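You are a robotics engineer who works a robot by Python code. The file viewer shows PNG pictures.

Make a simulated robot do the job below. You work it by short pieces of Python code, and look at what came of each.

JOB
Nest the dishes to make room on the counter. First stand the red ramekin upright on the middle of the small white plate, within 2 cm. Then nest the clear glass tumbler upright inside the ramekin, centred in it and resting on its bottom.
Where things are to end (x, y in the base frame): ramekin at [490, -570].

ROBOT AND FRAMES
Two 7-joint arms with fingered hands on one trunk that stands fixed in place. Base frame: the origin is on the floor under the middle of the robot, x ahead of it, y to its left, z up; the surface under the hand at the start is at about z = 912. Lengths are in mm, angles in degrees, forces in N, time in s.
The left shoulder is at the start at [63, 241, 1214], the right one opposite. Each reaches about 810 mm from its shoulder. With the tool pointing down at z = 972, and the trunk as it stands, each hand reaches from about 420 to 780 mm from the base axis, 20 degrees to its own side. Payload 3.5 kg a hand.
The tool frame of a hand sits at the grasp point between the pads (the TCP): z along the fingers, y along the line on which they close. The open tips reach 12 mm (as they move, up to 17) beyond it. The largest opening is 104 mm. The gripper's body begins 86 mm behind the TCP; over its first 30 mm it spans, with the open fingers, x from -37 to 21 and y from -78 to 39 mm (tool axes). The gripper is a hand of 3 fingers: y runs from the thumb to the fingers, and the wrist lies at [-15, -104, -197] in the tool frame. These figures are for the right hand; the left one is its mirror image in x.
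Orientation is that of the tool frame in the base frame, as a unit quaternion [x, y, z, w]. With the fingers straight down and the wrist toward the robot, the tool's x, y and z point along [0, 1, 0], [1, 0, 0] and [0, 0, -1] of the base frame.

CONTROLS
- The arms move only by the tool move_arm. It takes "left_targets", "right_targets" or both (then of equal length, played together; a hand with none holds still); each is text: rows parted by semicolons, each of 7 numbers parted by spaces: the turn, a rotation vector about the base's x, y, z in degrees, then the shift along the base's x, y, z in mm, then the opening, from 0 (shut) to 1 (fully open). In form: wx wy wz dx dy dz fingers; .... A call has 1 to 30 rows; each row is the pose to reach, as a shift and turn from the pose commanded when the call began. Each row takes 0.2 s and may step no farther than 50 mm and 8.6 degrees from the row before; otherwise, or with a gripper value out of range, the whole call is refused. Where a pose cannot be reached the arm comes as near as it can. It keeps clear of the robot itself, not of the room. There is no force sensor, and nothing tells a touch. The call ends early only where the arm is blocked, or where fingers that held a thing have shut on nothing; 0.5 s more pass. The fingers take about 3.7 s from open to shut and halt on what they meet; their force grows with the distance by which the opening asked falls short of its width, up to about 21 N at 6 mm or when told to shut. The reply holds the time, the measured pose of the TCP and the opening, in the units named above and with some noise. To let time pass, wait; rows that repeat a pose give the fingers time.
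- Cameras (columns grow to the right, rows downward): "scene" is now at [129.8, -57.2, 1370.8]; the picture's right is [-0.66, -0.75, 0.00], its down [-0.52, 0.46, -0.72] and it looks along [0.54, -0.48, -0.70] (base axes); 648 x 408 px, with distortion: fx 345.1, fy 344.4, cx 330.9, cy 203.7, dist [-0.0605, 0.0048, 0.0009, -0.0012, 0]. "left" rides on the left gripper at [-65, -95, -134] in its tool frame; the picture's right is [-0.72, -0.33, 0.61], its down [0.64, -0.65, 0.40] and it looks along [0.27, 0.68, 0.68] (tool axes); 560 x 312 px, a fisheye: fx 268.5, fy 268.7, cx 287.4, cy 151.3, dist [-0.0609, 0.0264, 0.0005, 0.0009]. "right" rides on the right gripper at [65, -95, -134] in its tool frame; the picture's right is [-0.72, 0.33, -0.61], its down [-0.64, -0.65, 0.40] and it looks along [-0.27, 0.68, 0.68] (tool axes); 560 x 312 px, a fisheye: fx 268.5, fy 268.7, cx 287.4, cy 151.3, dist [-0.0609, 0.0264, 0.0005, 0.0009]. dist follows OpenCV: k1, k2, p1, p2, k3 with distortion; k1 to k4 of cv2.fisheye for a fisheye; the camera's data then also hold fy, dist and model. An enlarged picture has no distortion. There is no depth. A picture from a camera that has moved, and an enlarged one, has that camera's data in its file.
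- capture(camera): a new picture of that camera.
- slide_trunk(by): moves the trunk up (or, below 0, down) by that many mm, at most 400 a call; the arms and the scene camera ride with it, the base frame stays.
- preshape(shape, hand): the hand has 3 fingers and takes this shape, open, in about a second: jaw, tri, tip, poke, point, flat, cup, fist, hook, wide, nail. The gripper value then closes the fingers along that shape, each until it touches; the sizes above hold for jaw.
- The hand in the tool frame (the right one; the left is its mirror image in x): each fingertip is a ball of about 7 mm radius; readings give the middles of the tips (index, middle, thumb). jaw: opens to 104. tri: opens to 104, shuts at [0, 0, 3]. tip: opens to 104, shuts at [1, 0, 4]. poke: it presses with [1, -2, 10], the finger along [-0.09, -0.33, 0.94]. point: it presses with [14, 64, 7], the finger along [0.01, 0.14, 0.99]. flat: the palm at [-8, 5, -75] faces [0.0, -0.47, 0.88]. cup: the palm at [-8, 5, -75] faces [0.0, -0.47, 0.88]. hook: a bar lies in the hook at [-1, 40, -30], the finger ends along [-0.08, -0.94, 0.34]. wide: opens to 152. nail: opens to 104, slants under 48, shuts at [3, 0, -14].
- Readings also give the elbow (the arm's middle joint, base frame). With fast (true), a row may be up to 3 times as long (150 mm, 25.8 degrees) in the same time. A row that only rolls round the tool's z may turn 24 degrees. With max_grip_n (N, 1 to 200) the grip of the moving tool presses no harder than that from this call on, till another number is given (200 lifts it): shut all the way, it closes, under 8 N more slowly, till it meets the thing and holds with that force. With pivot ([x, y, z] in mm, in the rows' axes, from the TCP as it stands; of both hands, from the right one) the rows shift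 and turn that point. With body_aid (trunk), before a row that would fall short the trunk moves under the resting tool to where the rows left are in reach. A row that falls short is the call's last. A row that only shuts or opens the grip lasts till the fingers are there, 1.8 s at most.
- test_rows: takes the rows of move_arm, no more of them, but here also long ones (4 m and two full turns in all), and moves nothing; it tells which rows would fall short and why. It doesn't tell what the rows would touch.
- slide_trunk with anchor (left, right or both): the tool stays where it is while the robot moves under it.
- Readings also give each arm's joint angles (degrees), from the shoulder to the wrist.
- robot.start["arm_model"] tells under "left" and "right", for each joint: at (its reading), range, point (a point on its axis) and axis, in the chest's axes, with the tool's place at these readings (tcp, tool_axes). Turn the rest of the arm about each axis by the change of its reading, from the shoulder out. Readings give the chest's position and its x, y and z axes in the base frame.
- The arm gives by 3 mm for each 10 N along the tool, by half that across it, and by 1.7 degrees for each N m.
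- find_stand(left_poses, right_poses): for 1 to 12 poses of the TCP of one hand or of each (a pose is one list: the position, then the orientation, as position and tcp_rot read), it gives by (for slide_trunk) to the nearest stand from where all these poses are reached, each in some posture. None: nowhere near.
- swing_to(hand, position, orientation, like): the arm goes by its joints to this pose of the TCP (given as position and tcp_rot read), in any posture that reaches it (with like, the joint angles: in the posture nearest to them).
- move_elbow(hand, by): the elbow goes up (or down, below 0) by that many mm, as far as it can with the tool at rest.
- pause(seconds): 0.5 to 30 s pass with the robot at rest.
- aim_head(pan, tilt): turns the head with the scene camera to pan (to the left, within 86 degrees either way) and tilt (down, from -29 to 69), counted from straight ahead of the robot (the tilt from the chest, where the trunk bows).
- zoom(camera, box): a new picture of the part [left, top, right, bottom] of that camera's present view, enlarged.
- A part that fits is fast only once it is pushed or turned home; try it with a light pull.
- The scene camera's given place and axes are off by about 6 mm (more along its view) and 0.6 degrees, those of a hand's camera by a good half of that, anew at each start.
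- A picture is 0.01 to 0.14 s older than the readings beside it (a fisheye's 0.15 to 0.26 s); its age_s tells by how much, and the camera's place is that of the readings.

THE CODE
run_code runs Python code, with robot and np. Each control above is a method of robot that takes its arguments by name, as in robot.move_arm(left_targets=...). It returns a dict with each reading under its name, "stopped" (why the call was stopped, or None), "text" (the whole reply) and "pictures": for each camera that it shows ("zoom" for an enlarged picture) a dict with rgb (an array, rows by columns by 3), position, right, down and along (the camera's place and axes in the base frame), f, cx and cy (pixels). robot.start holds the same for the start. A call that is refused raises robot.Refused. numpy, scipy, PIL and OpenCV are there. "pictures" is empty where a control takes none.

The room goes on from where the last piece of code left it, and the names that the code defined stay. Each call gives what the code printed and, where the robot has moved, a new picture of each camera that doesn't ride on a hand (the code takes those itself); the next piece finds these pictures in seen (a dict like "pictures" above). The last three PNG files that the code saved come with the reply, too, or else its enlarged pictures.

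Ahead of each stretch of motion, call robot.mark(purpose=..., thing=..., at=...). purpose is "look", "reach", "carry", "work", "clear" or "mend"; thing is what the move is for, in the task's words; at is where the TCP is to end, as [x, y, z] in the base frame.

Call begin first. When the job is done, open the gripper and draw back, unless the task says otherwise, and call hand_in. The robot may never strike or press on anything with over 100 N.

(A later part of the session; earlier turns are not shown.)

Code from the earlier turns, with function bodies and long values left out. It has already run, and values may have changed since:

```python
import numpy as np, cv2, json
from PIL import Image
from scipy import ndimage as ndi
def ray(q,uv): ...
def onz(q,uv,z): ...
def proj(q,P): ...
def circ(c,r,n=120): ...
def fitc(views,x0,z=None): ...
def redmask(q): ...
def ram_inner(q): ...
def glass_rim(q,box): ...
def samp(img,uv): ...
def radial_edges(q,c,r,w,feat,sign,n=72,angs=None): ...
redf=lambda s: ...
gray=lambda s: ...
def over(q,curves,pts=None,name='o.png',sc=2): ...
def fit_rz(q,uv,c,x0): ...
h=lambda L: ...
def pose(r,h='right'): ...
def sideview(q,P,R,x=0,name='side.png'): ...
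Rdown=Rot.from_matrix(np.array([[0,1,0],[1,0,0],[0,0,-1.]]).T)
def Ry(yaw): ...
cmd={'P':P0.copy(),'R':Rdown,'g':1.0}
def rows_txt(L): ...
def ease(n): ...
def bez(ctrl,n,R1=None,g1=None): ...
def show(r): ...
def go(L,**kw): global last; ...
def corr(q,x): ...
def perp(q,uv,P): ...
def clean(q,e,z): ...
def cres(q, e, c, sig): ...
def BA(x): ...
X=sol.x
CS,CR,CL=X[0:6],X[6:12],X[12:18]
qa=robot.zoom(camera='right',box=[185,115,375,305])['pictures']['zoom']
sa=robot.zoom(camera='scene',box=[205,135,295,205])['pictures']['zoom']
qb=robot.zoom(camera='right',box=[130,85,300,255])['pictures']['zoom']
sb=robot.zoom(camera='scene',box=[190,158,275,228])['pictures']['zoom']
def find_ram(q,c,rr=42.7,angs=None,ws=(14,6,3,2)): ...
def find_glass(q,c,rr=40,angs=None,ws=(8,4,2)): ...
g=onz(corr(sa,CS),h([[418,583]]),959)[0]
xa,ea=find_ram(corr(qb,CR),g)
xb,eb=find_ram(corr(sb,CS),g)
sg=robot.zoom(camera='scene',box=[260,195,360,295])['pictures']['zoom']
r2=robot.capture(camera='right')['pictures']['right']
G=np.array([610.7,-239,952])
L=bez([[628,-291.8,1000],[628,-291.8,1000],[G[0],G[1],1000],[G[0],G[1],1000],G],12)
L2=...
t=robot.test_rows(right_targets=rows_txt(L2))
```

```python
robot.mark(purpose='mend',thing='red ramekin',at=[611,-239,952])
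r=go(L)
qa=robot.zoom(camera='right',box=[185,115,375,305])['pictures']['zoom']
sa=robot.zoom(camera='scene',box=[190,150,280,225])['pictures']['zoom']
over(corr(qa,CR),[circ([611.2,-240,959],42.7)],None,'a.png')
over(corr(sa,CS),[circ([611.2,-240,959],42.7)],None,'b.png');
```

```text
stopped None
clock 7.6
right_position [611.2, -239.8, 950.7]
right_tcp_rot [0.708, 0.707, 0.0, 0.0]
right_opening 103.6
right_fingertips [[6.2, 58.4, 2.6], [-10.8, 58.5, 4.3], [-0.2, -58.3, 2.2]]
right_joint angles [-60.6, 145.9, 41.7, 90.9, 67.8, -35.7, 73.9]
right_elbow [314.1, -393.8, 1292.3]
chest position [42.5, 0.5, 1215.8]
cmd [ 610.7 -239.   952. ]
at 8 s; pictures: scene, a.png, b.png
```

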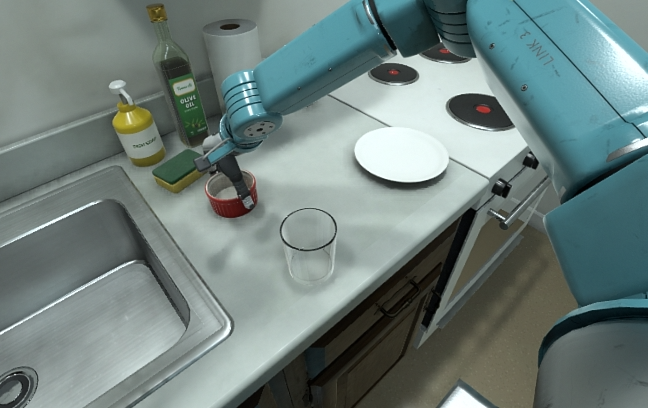

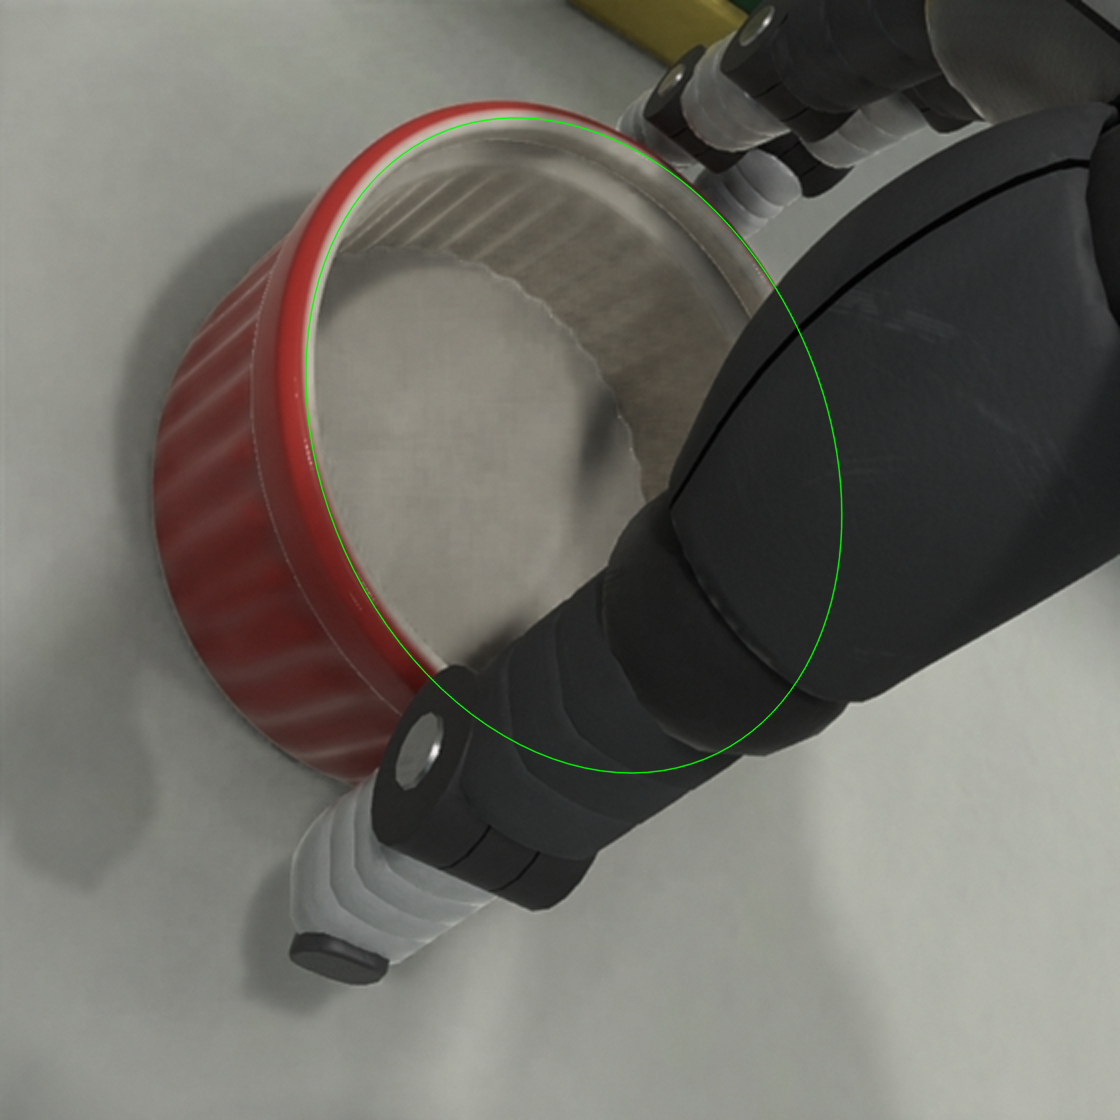

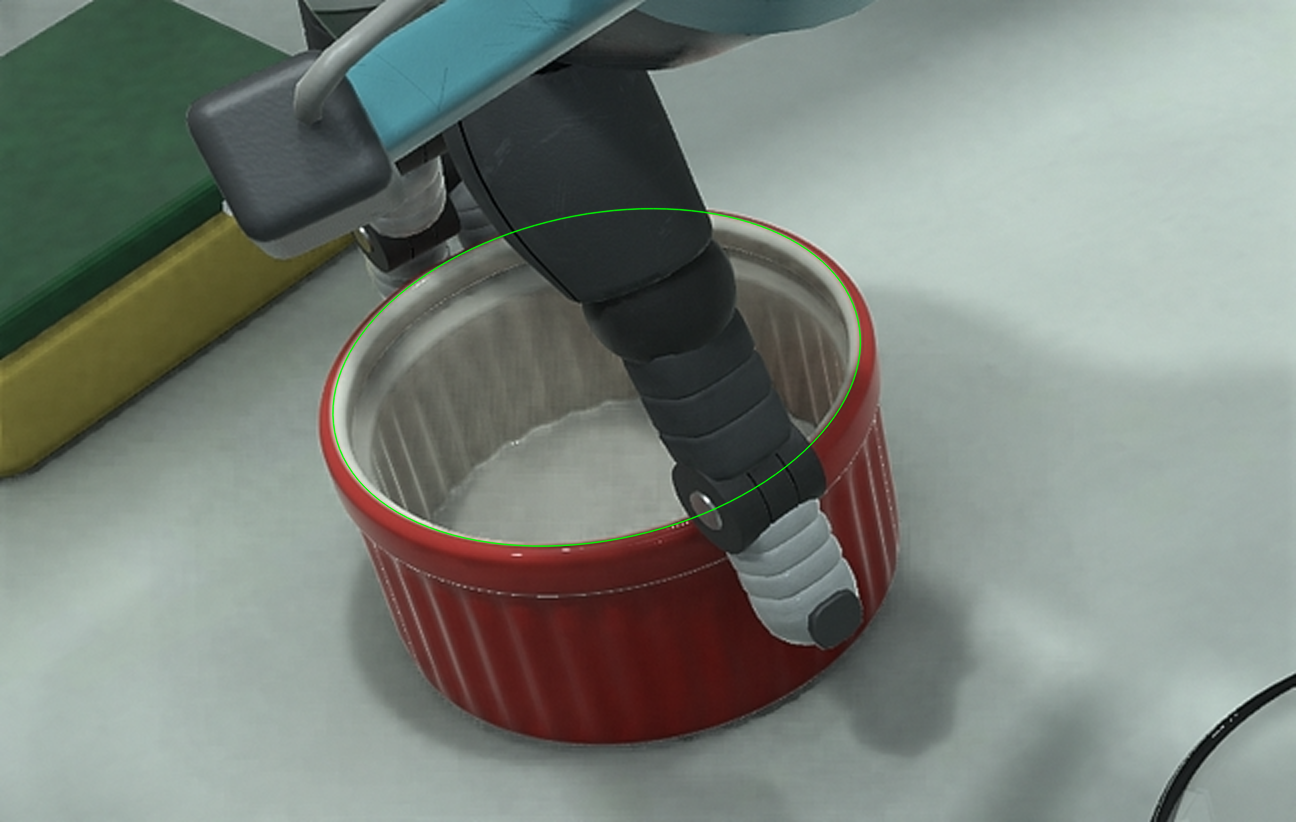

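```python
robot.mark(purpose='reach',thing='red ramekin',at=[611,-239,952])
r=go([(cmd['P'],cmd['R'],0.0)],max_grip_n=15)
qg=robot.zoom(camera='right',box=[185,115,375,305])['pictures']['zoom']
sa=robot.zoom(camera='scene',box=[190,150,280,225])['pictures']['zoom']
Pg,Rg=pose(last)
xg,eg=find_ram(corr(qg,CR),[611,-240,959],angs=np.arange(20,160,3),ws=(6,3,2))
over(corr(qg,CR),[circ([611.2,-240,959],42.7)],eg,'a.png')
over(corr(sa,CS),[circ([611.2,-240,959],42.7)],None,'b.png');
```

```text
stopped None
clock 9.1
right_position [611.0, -240.1, 950.5]
right_tcp_rot [0.708, 0.707, 0.0, 0.0]
right_opening 82.3
right_fingertips [[6.2, 48.7, 4.3], [-10.6, 48.1, 3.5], [0.4, -47.9, 4.0]]
right_joint angles [-60.6, 145.8, 41.7, 91.0, 67.7, -35.7, 73.9]
right_elbow [314.1, -393.8, 1292.3]
chest position [42.6, 0.5, 1215.8]
cmd [ 610.7 -239.   952. ]
rim [ 613.  -238.8   42.3] 0.1 46
at 9 s; pictures: scene, a.png, b.png
```

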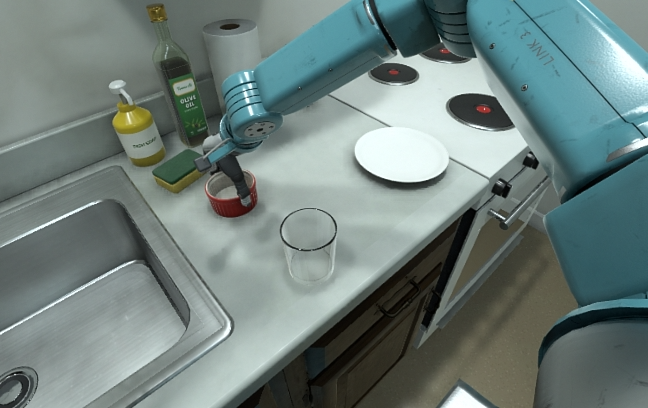

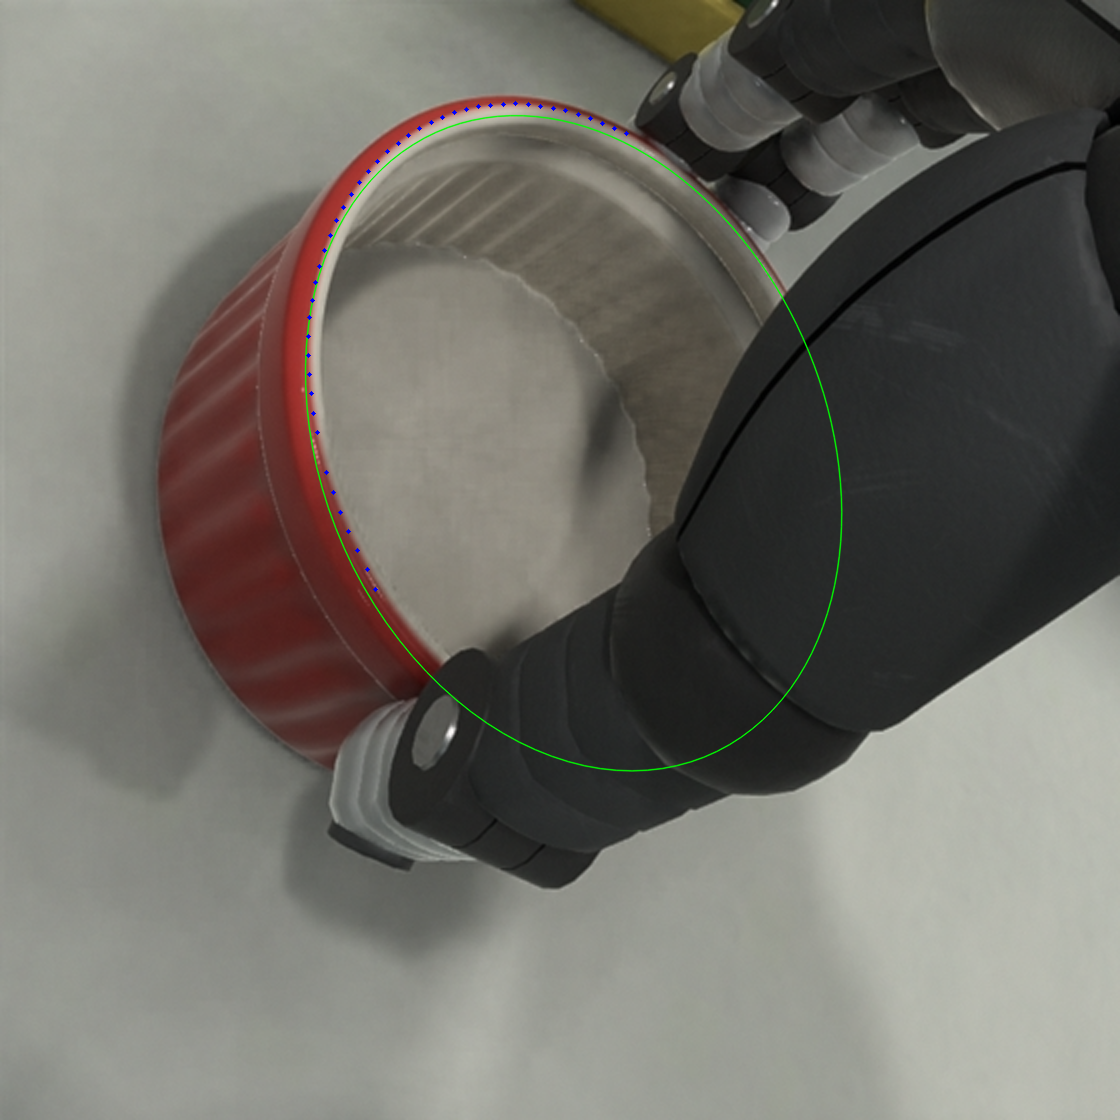

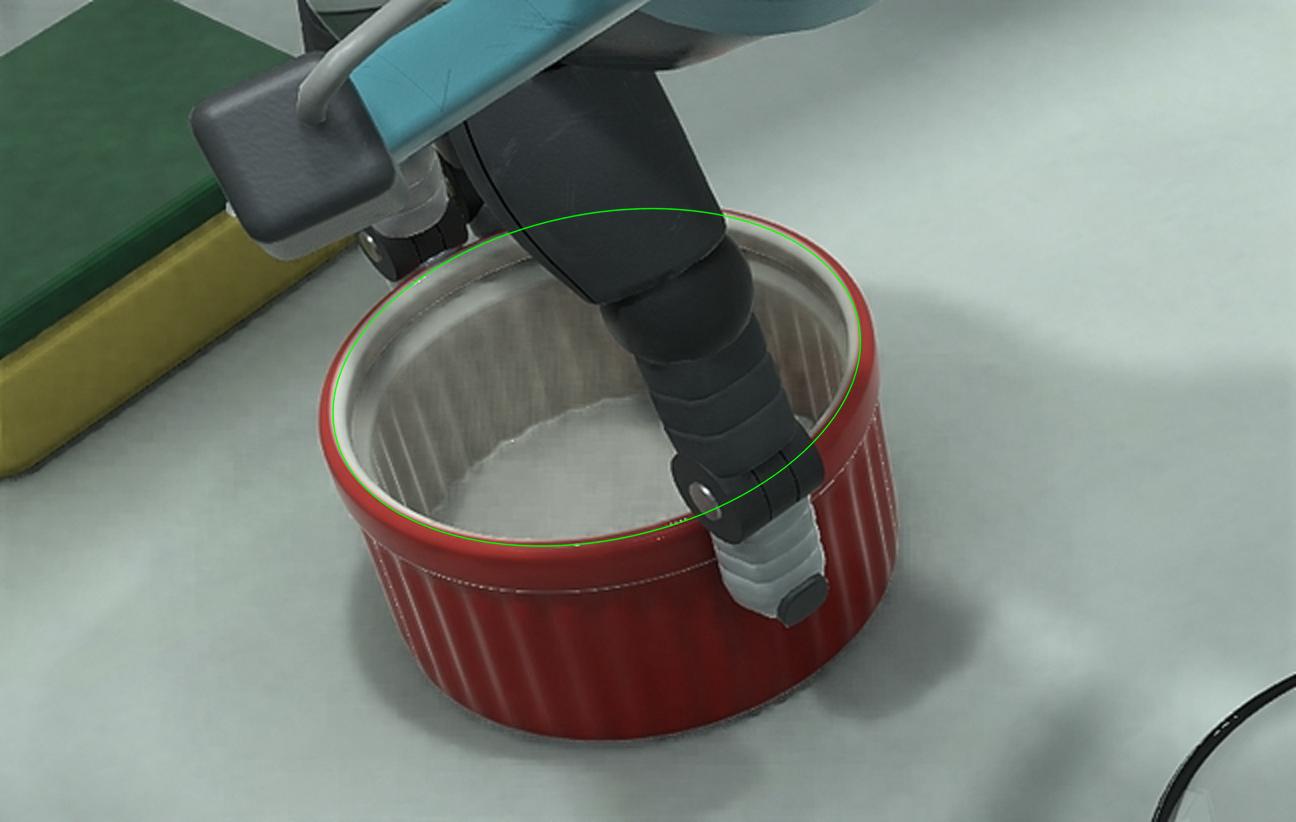

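```python
robot.mark(purpose='carry',thing='red ramekin',at=[489,-573,957])
L=bez([[610.7,-239,1040],[610.7,-245,1030],[500,-545,1020],[489,-573,1030],[489,-573,985]],20)
print(np.array([l[0] for l in L]).round(0)[:6])
r=go(L)
qc=robot.zoom(camera='right',box=[185,115,375,305])['pictures']['zoom']
sc=robot.zoom(camera='scene',box=[340,105,460,200])['pictures']['zoom']
Pc,Rc=pose(last)
cin=Pc+np.array([613,-238.8,959])-Pg
xc,ec=find_ram(corr(qc,CR),cin,angs=np.arange(20,160,3),ws=(6,3,2)); print(cin)
over(corr(qc,CR),[circ(cin,42.3)],ec,'a.png')
over(corr(sc,CS),[circ(cin,42.7),circ([X[26],X[27],X[29]],X[28])],None,'b.png')
r3=robot.capture(camera='right')['pictures']['right']
over(corr(r3,CR),[circ([X[26],X[27],X[29]],X[28])],None,'c.png');
```

```text
[[ 611. -239.  955.]
 [ 611. -239.  962.]
 [ 610. -240.  975.]
 [ 609. -244.  991.]
 [ 605. -257. 1007.]
 [ 597. -278. 1016.]]
stopped None
clock 13.5
right_position [489.1, -574.6, 985.2]
right_tcp_rot [0.708, 0.707, 0.0, 0.0]
right_opening 82.3
right_fingertips [[6.2, 48.7, 4.3], [-10.6, 48.1, 3.5], [0.1, -50.1, 3.5]]
right_joint angles [-34.2, 96.7, 29.2, 82.3, 100.8, -41.9, -6.6]
right_elbow [113.8, -538.1, 1234.1]
chest position [42.6, 0.3, 1215.8]
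cmd [ 489. -573.  985.]
rim [ 491.9 -572.8   42.3] 0.08 46
[ 491.1 -573.3  993.7]
at 14 s; pictures: scene, a.png, b.png, c.png
```

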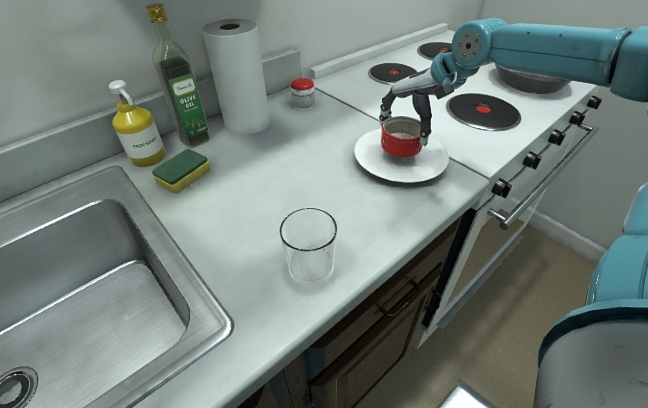

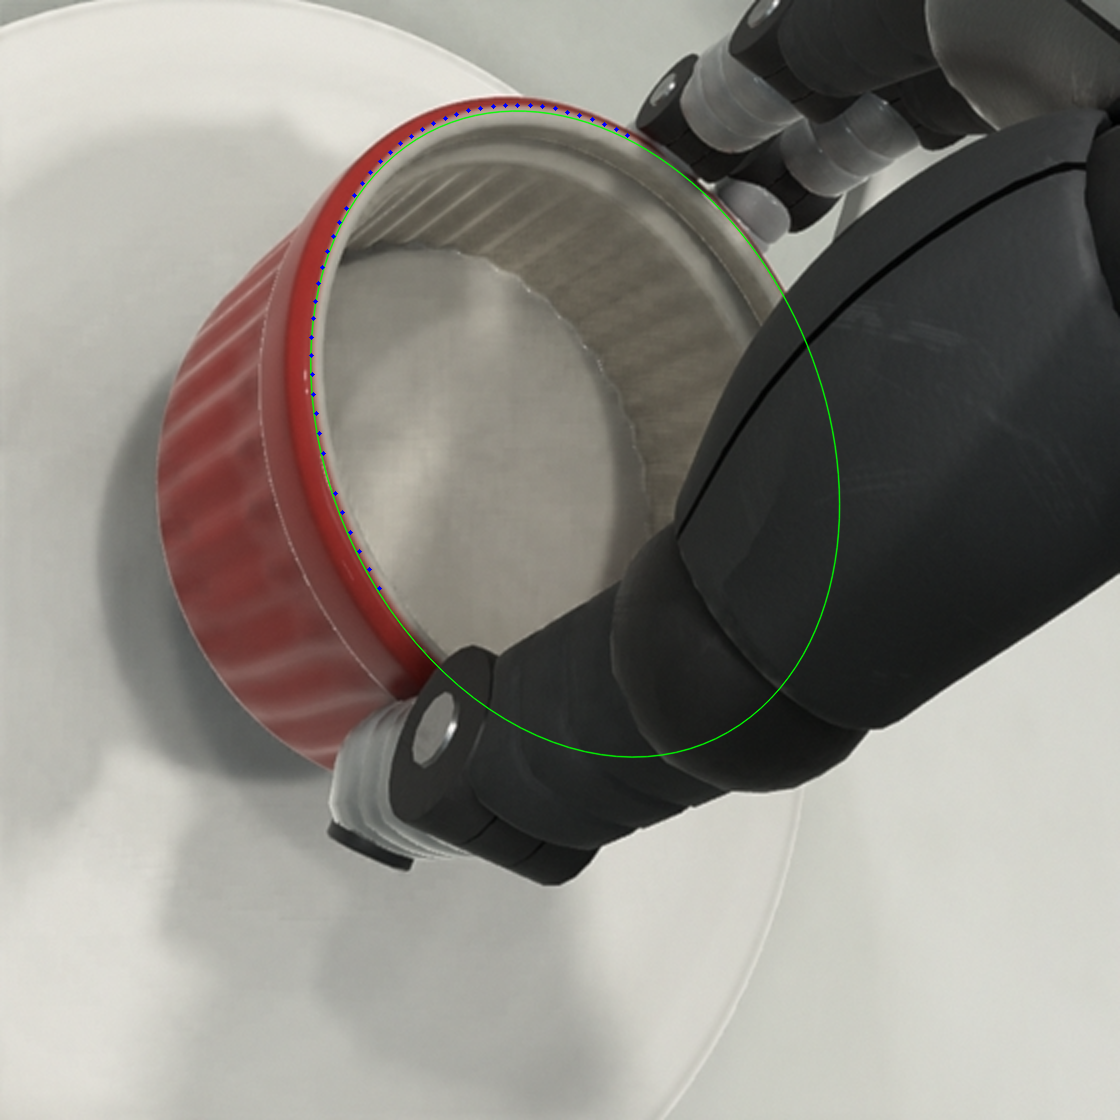

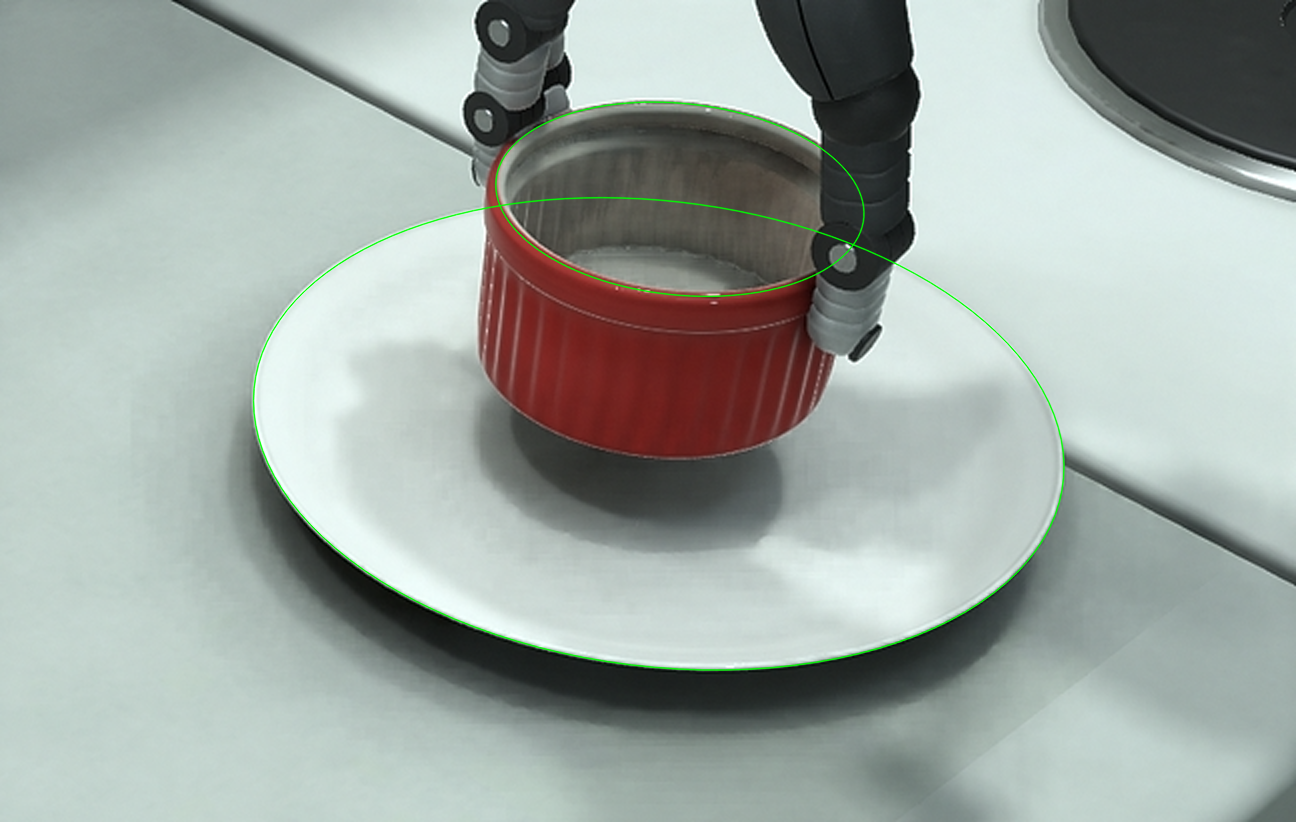

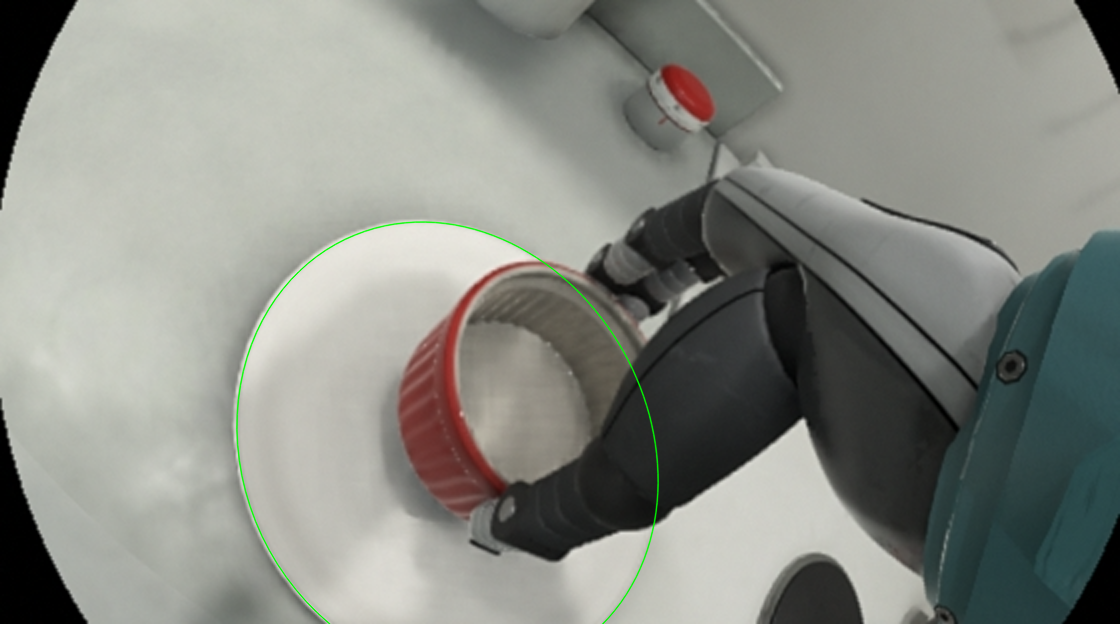

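```python
qd=robot.zoom(camera='right',box=[130,130,330,312])['pictures']['zoom']
def topview(q,c,z,half=105,res=0.4):
    xs=np.arange(half,-half,-res)+c[0]; ys=np.arange(half,-half,-res)+c[1]
    Yy,Xx=np.meshgrid(ys,xs)
    uv=proj(q,np.stack([Xx.ravel(),Yy.ravel(),0*Xx.ravel()+z],1)).astype(np.float32)
    return cv2.remap(q['rgb'],uv[:,0].reshape(Xx.shape),uv[:,1].reshape(Xx.shape),cv2.INTER_LINEAR),Xx,Yy
def valid(im,Xx,Yy):
    a=im.astype(float); g=a.mean(2)
    bad=(a[...,0]>a[...,1]*1.15)|(g<75)
    bad=ndi.binary_dilation(bad,iterations=14)
    return ~bad&(np.hypot(Xx-490,Yy+574)<62)
def occl(q,Xx,Yy,z):
    m=np.zeros(q['rgb'].shape[:2],np.uint8)
    pts=np.vstack([proj(q,circ(cin,49)),proj(q,circ(cin-[0,0,48],47))])
    cv2.fillConvexPoly(m,cv2.convexHull(pts.astype(np.int32)),255)
    th=Pc+Rdown.apply([0,-50,3]); pts=np.vstack([proj(q,circ(th+[0,0,k],14)) for k in (-10,20)])
    cv2.fillConvexPoly(m,cv2.convexHull(pts.astype(np.int32)),255)
    o=dict(q); o['rgb']=m
    return topview(o,[490,-574],z)[0]>0
A_,B_=corr(sc,CS),corr(qd,CR)
for z in range(912,932,1):
    a,Xx,Yy=topview(A_,[490,-574],z); b,_,_=topview(B_,[490,-574],z)
    m=valid(a,Xx,Yy)&valid(b,Xx,Yy)&~occl(A_,Xx,Yy,z)&~occl(B_,Xx,Yy,z)
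    f=lambda im:np.concatenate([ndi.gaussian_filter(np.log(im.astype(float).mean(2)+1),3,order=o)[m] for o in ((0,1),(1,0))])
    print(z,m.sum(),np.corrcoef(f(a),f(b))[0,1].round(3))
a,_,_=topview(A_,[490,-574],920); b,_,_=topview(B_,[490,-574],920)
Image.fromarray(np.hstack([a,b])).save('a.png')
```

```text
912 18441 0.58
913 18205 0.624
914 17954 0.673
915 17725 0.728
916 17482 0.795
917 17243 0.87
918 17009 0.936
919 16768 0.97
920 16541 0.956
921 16296 0.903
922 16077 0.833
923 15836 0.766
924 15610 0.71
925 15374 0.67
926 15147 0.642
927 14797 0.623
928 14377 0.602
929 13936 0.575
930 13453 0.54
931 12937 0.503
at 14 s; pictures: a.png
```

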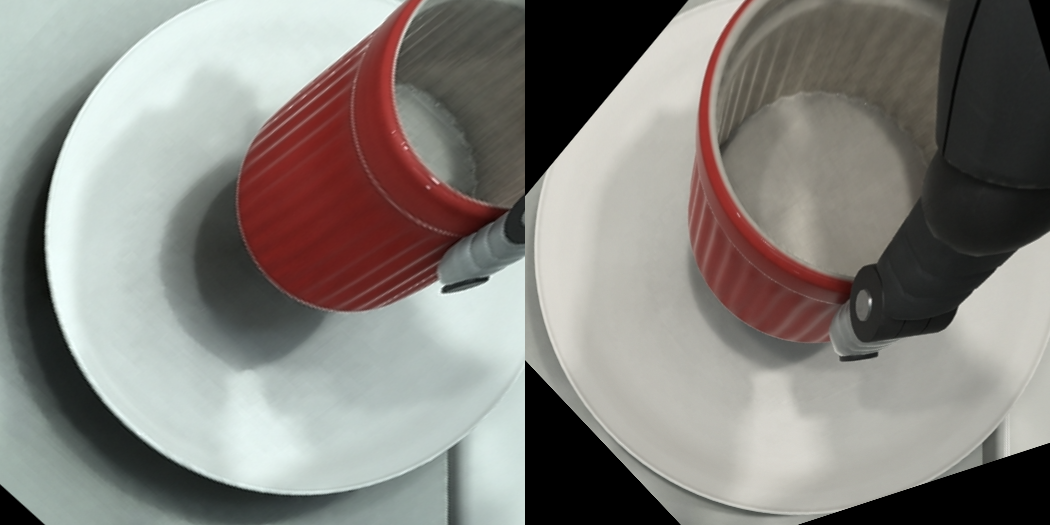

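```python
r=go(bez([[488,-573,956]],6))
qe=robot.zoom(camera='right',box=[185,115,375,305])['pictures']['zoom']
se=robot.zoom(camera='scene',box=[360,118,440,180])['pictures']['zoom']
Pe,Re=pose(last)
cin=Pe+np.array([613,-238.8,959])-Pg
xc,ec=find_ram(corr(qe,CR),cin,angs=np.arange(20,160,3),ws=(6,3,2)); print(cin)
over(corr(qe,CR),[circ(cin,42.3)],ec,'a.png')
over(corr(se,CS),[circ(cin,42.7)],None,'b.png');
```

```text
stopped None
clock 15.1
right_position [488.7, -571.7, 957.7]
right_tcp_rot [0.708, 0.707, 0.0, 0.002]
right_opening 80.7
right_fingertips [[6.2, 48.7, 4.3], [-10.6, 48.1, 3.5], [1.0, -49.3, 2.9]]
right_joint angles [-39.2, 98.3, 27.5, 81.5, 103.8, -35.4, -7.9]
right_elbow [122.4, -538.1, 1234.0]
chest position [42.4, 0.6, 1215.8]
cmd [ 488. -573.  956.]
rim [ 491.2 -571.    41.8] 0.06 45
[ 490.7 -570.4  966.2]
at 15 s; pictures: scene, a.png, b.png
```

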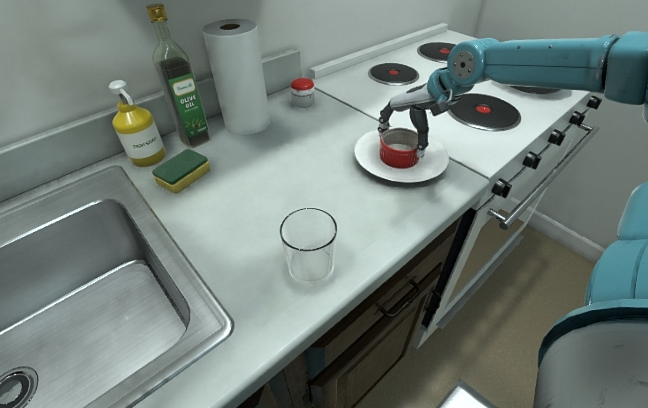

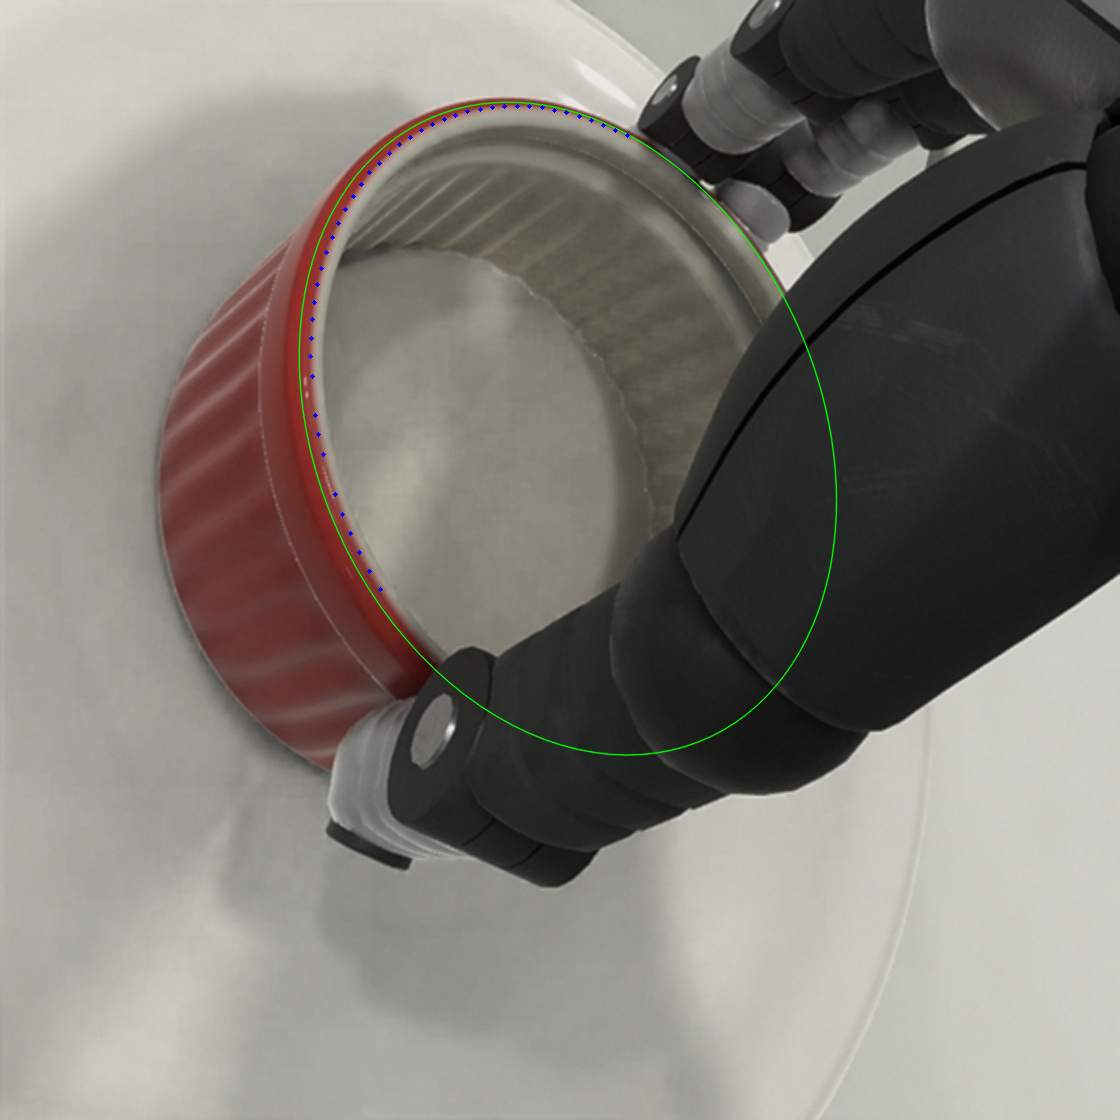

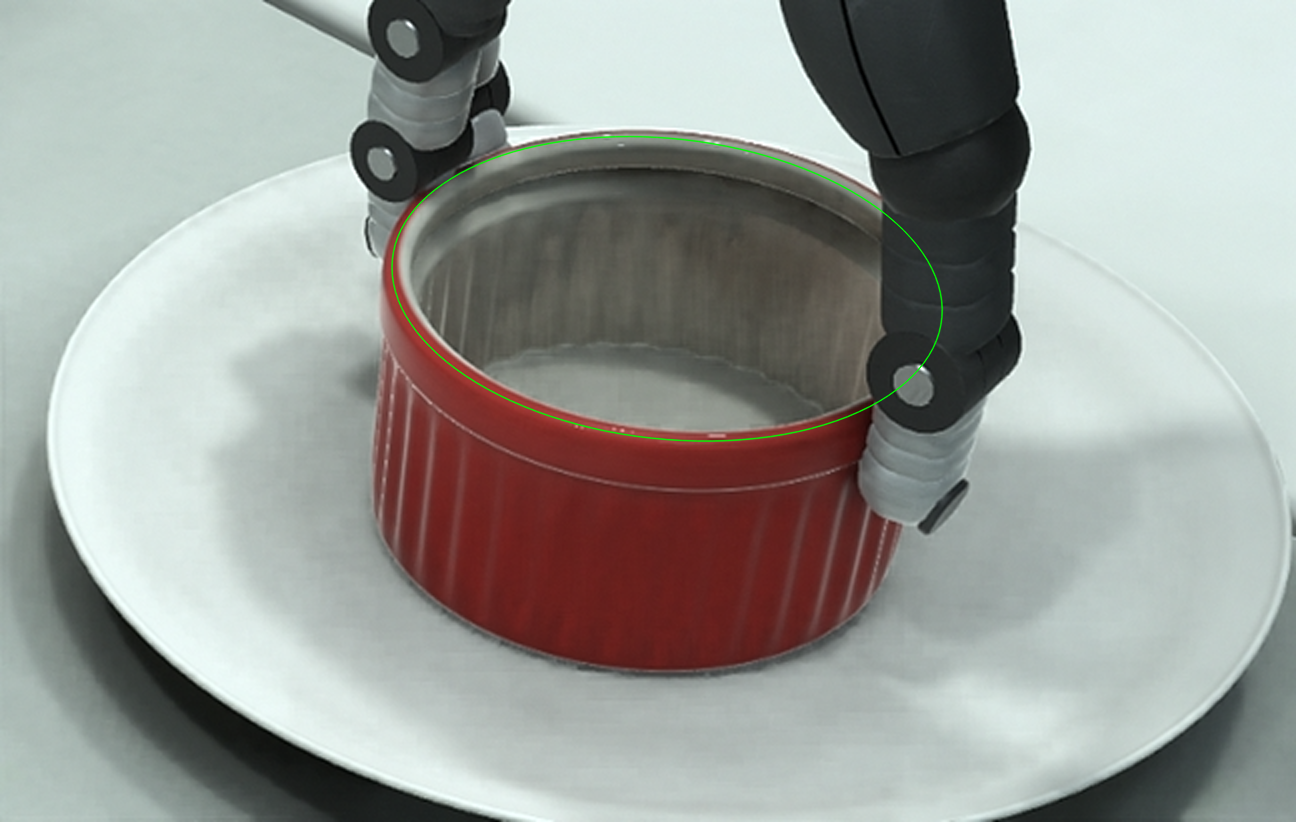

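```python
robot.mark(purpose='clear',thing='red ramekin',at=[488,-573,956])
r=go([(cmd['P'],cmd['R'],1.0)])
assert r['right_opening']>101
L=bez([[488,-573,1060],[488,-570,1060],[410,-290,1075],[400,-252,1075],[400,-252,1035]],16)
print(np.array([l[0] for l in L]).round(0))
t=robot.test_rows(right_targets=rows_txt(L+[([400,-252,993],Rdown,1)])); print(t['text'])
assert 'every row is in reach' in t['text']
robot.mark(purpose='reach',thing='clear glass tumbler',at=[400,-252,994])
r=go(L)
qh=robot.zoom(camera='right',box=[175,150,325,300])['pictures']['zoom']
sh=robot.zoom(camera='scene',box=[260,185,360,295])['pictures']['zoom']
sr=robot.zoom(camera='scene',box=[360,118,440,180])['pictures']['zoom']
xr,er=find_ram(corr(sr,CS),[491,-572,966],ws=(6,3,2))
over(corr(qh,CR),[circ([400.4,-253,1003.2],40)],None,'a.png')
over(corr(sh,CS),[circ([400.4,-253,1003.2],40)],None,'b.png')
over(corr(sr,CS),[circ([*xr[:2],966],xr[2])],er,'c.png');
```

```text
stopped None
clock 16.7
right_position [488.2, -572.2, 955.2]
right_tcp_rot [0.708, 0.707, 0.0, 0.0]
right_opening 97.8
right_fingertips [[5.9, 59.6, 3.3], [-11.2, 58.9, 3.7], [-0.3, -59.8, 1.2]]
right_joint angles [-39.3, 98.2, 27.5, 81.5, 103.8, -35.4, -8.0]
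right_elbow [122.1, -537.4, 1234.3]
chest position [42.5, 0.5, 1215.8]
cmd [ 488. -573.  956.]
Traceback (most recent call last):
  File "code21", line 4, in <module>
    assert r['right_opening']>101
           ^^^^^^^^^^^^^^^^^^^^^^
AssertionError
at 17 s; pictures: scene
```

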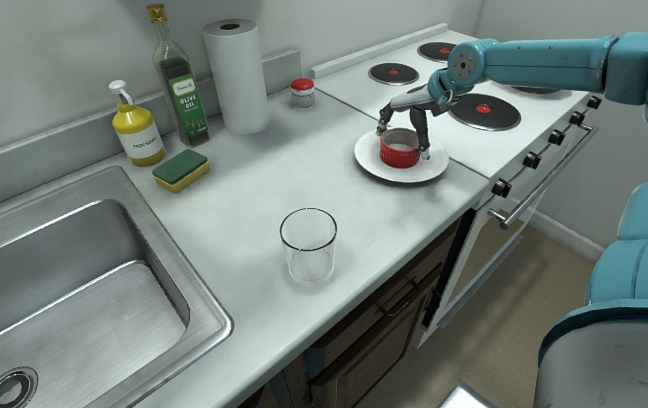

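```python
rr_=robot.zoom(camera='right',box=[185,115,375,305]); qf=rr_['pictures']['zoom']; show(rr_)
sf=robot.zoom(camera='scene',box=[360,118,440,180])['pictures']['zoom']
xc,ec=find_ram(corr(qf,CR),[491,-572,966],angs=np.arange(20,160,3),ws=(6,3,2))
over(corr(qf,CR),[],ec,'a.png')
over(corr(sf,CS),[],None,'b.png');
```

```text
stopped None
clock None
right_position None
right_tcp_rot None
right_opening None
right_fingertips None
right_joint angles None
right_elbow None
chest position None
rim [ 490.9 -572.5   42.1] 0.11 47
at 19 s; pictures: a.png, b.png
```

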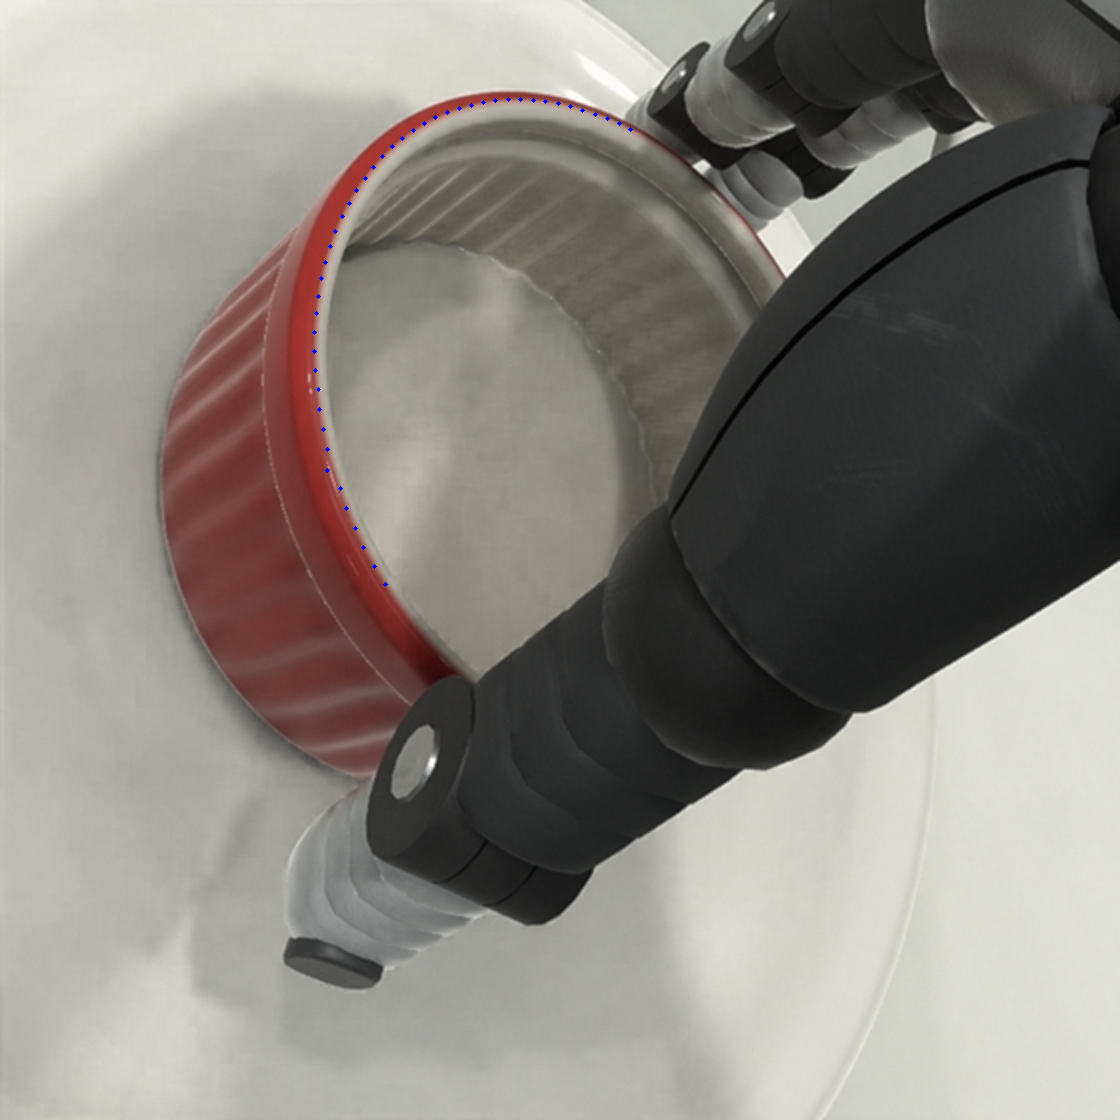

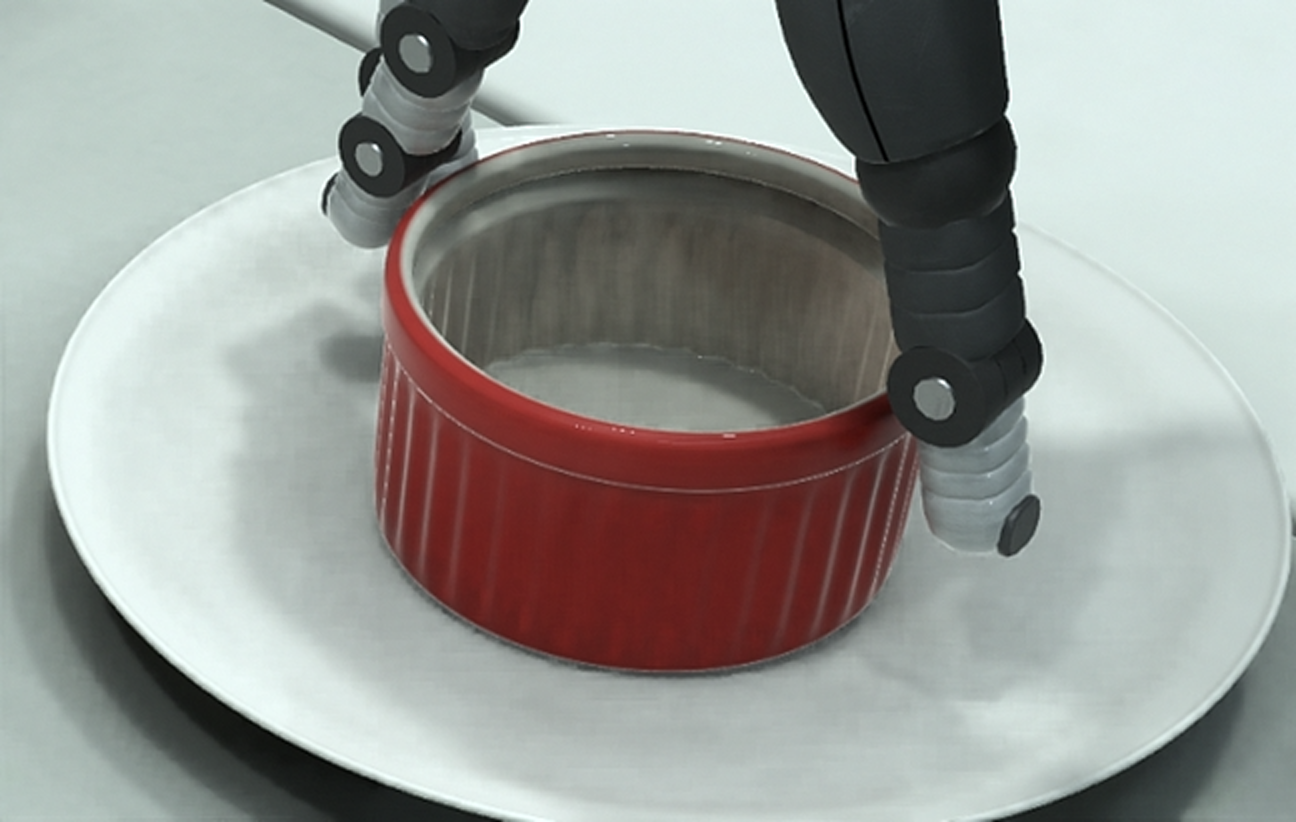

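```python
L=bez([[488,-573,1060],[488,-573,1060],[410,-290,1075],[400,-252,1075],[400,-252,1035]],17)
print(np.array([l[0] for l in L]).round(0))
t=robot.test_rows(right_targets=rows_txt(L+[([400,-252,993],Rdown,1)])); print(t['text'])
assert 'every row is in reach' in t['text']
robot.mark(purpose='reach',thing='clear glass tumbler',at=[400,-252,994])
r=go(L)
qh=robot.zoom(camera='right',box=[175,150,325,300])['pictures']['zoom']
sh=robot.zoom(camera='scene',box=[260,185,360,295])['pictures']['zoom']
sr=robot.zoom(camera='scene',box=[360,118,440,180])['pictures']['zoom']
over(corr(qh,CR),[circ([400.4,-253,1003.2],40)],None,'a.png')
over(corr(sh,CS),[circ([400.4,-253,1003.2],40)],None,'b.png')
over(corr(sr,CS),[circ([491,-572.5,966],42.7)],None,'c.png');
```

```text
[[ 488. -573.  960.]
 [ 488. -573.  970.]
 [ 488. -572.  987.]
 [ 487. -568. 1009.]
 [ 482. -551. 1031.]
 [ 474. -524. 1046.]
 [ 465. -490. 1054.]
 [ 455. -455. 1060.]
 [ 445. -418. 1063.]
 [ 436. -382. 1066.]
 [ 426. -348. 1066.]
 [ 418. -317. 1066.]
 [ 410. -290. 1063.]
 [ 404. -268. 1058.]
 [ 401. -255. 1048.]
 [ 400. -252. 1039.]
 [ 400. -252. 1035.]]
every row is in reach
right fingertips at the last pose, as now bent (base frame): [[460.0, -246.0, 990.0], [460.0, -263.0, 989.0], [341.0, -252.0, 992.0]]
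stopped None
clock 24.8
right_position [401.0, -251.4, 1034.3]
right_tcp_rot [0.708, 0.707, 0.0, 0.0]
right_opening 97.8
right_fingertips [[5.9, 59.6, 3.3], [-11.2, 58.9, 3.7], [-0.3, -59.8, 1.2]]
right_joint angles [-34.7, 114.9, 40.9, 143.7, 59.9, -64.2, 83.6]
right_elbow [174.1, -506.0, 1306.8]
chest position [42.7, -0.9, 1217.1]
cmd [ 400. -252. 1035.]
at 26 s; pictures: scene, a.png, b.png, c.png
```

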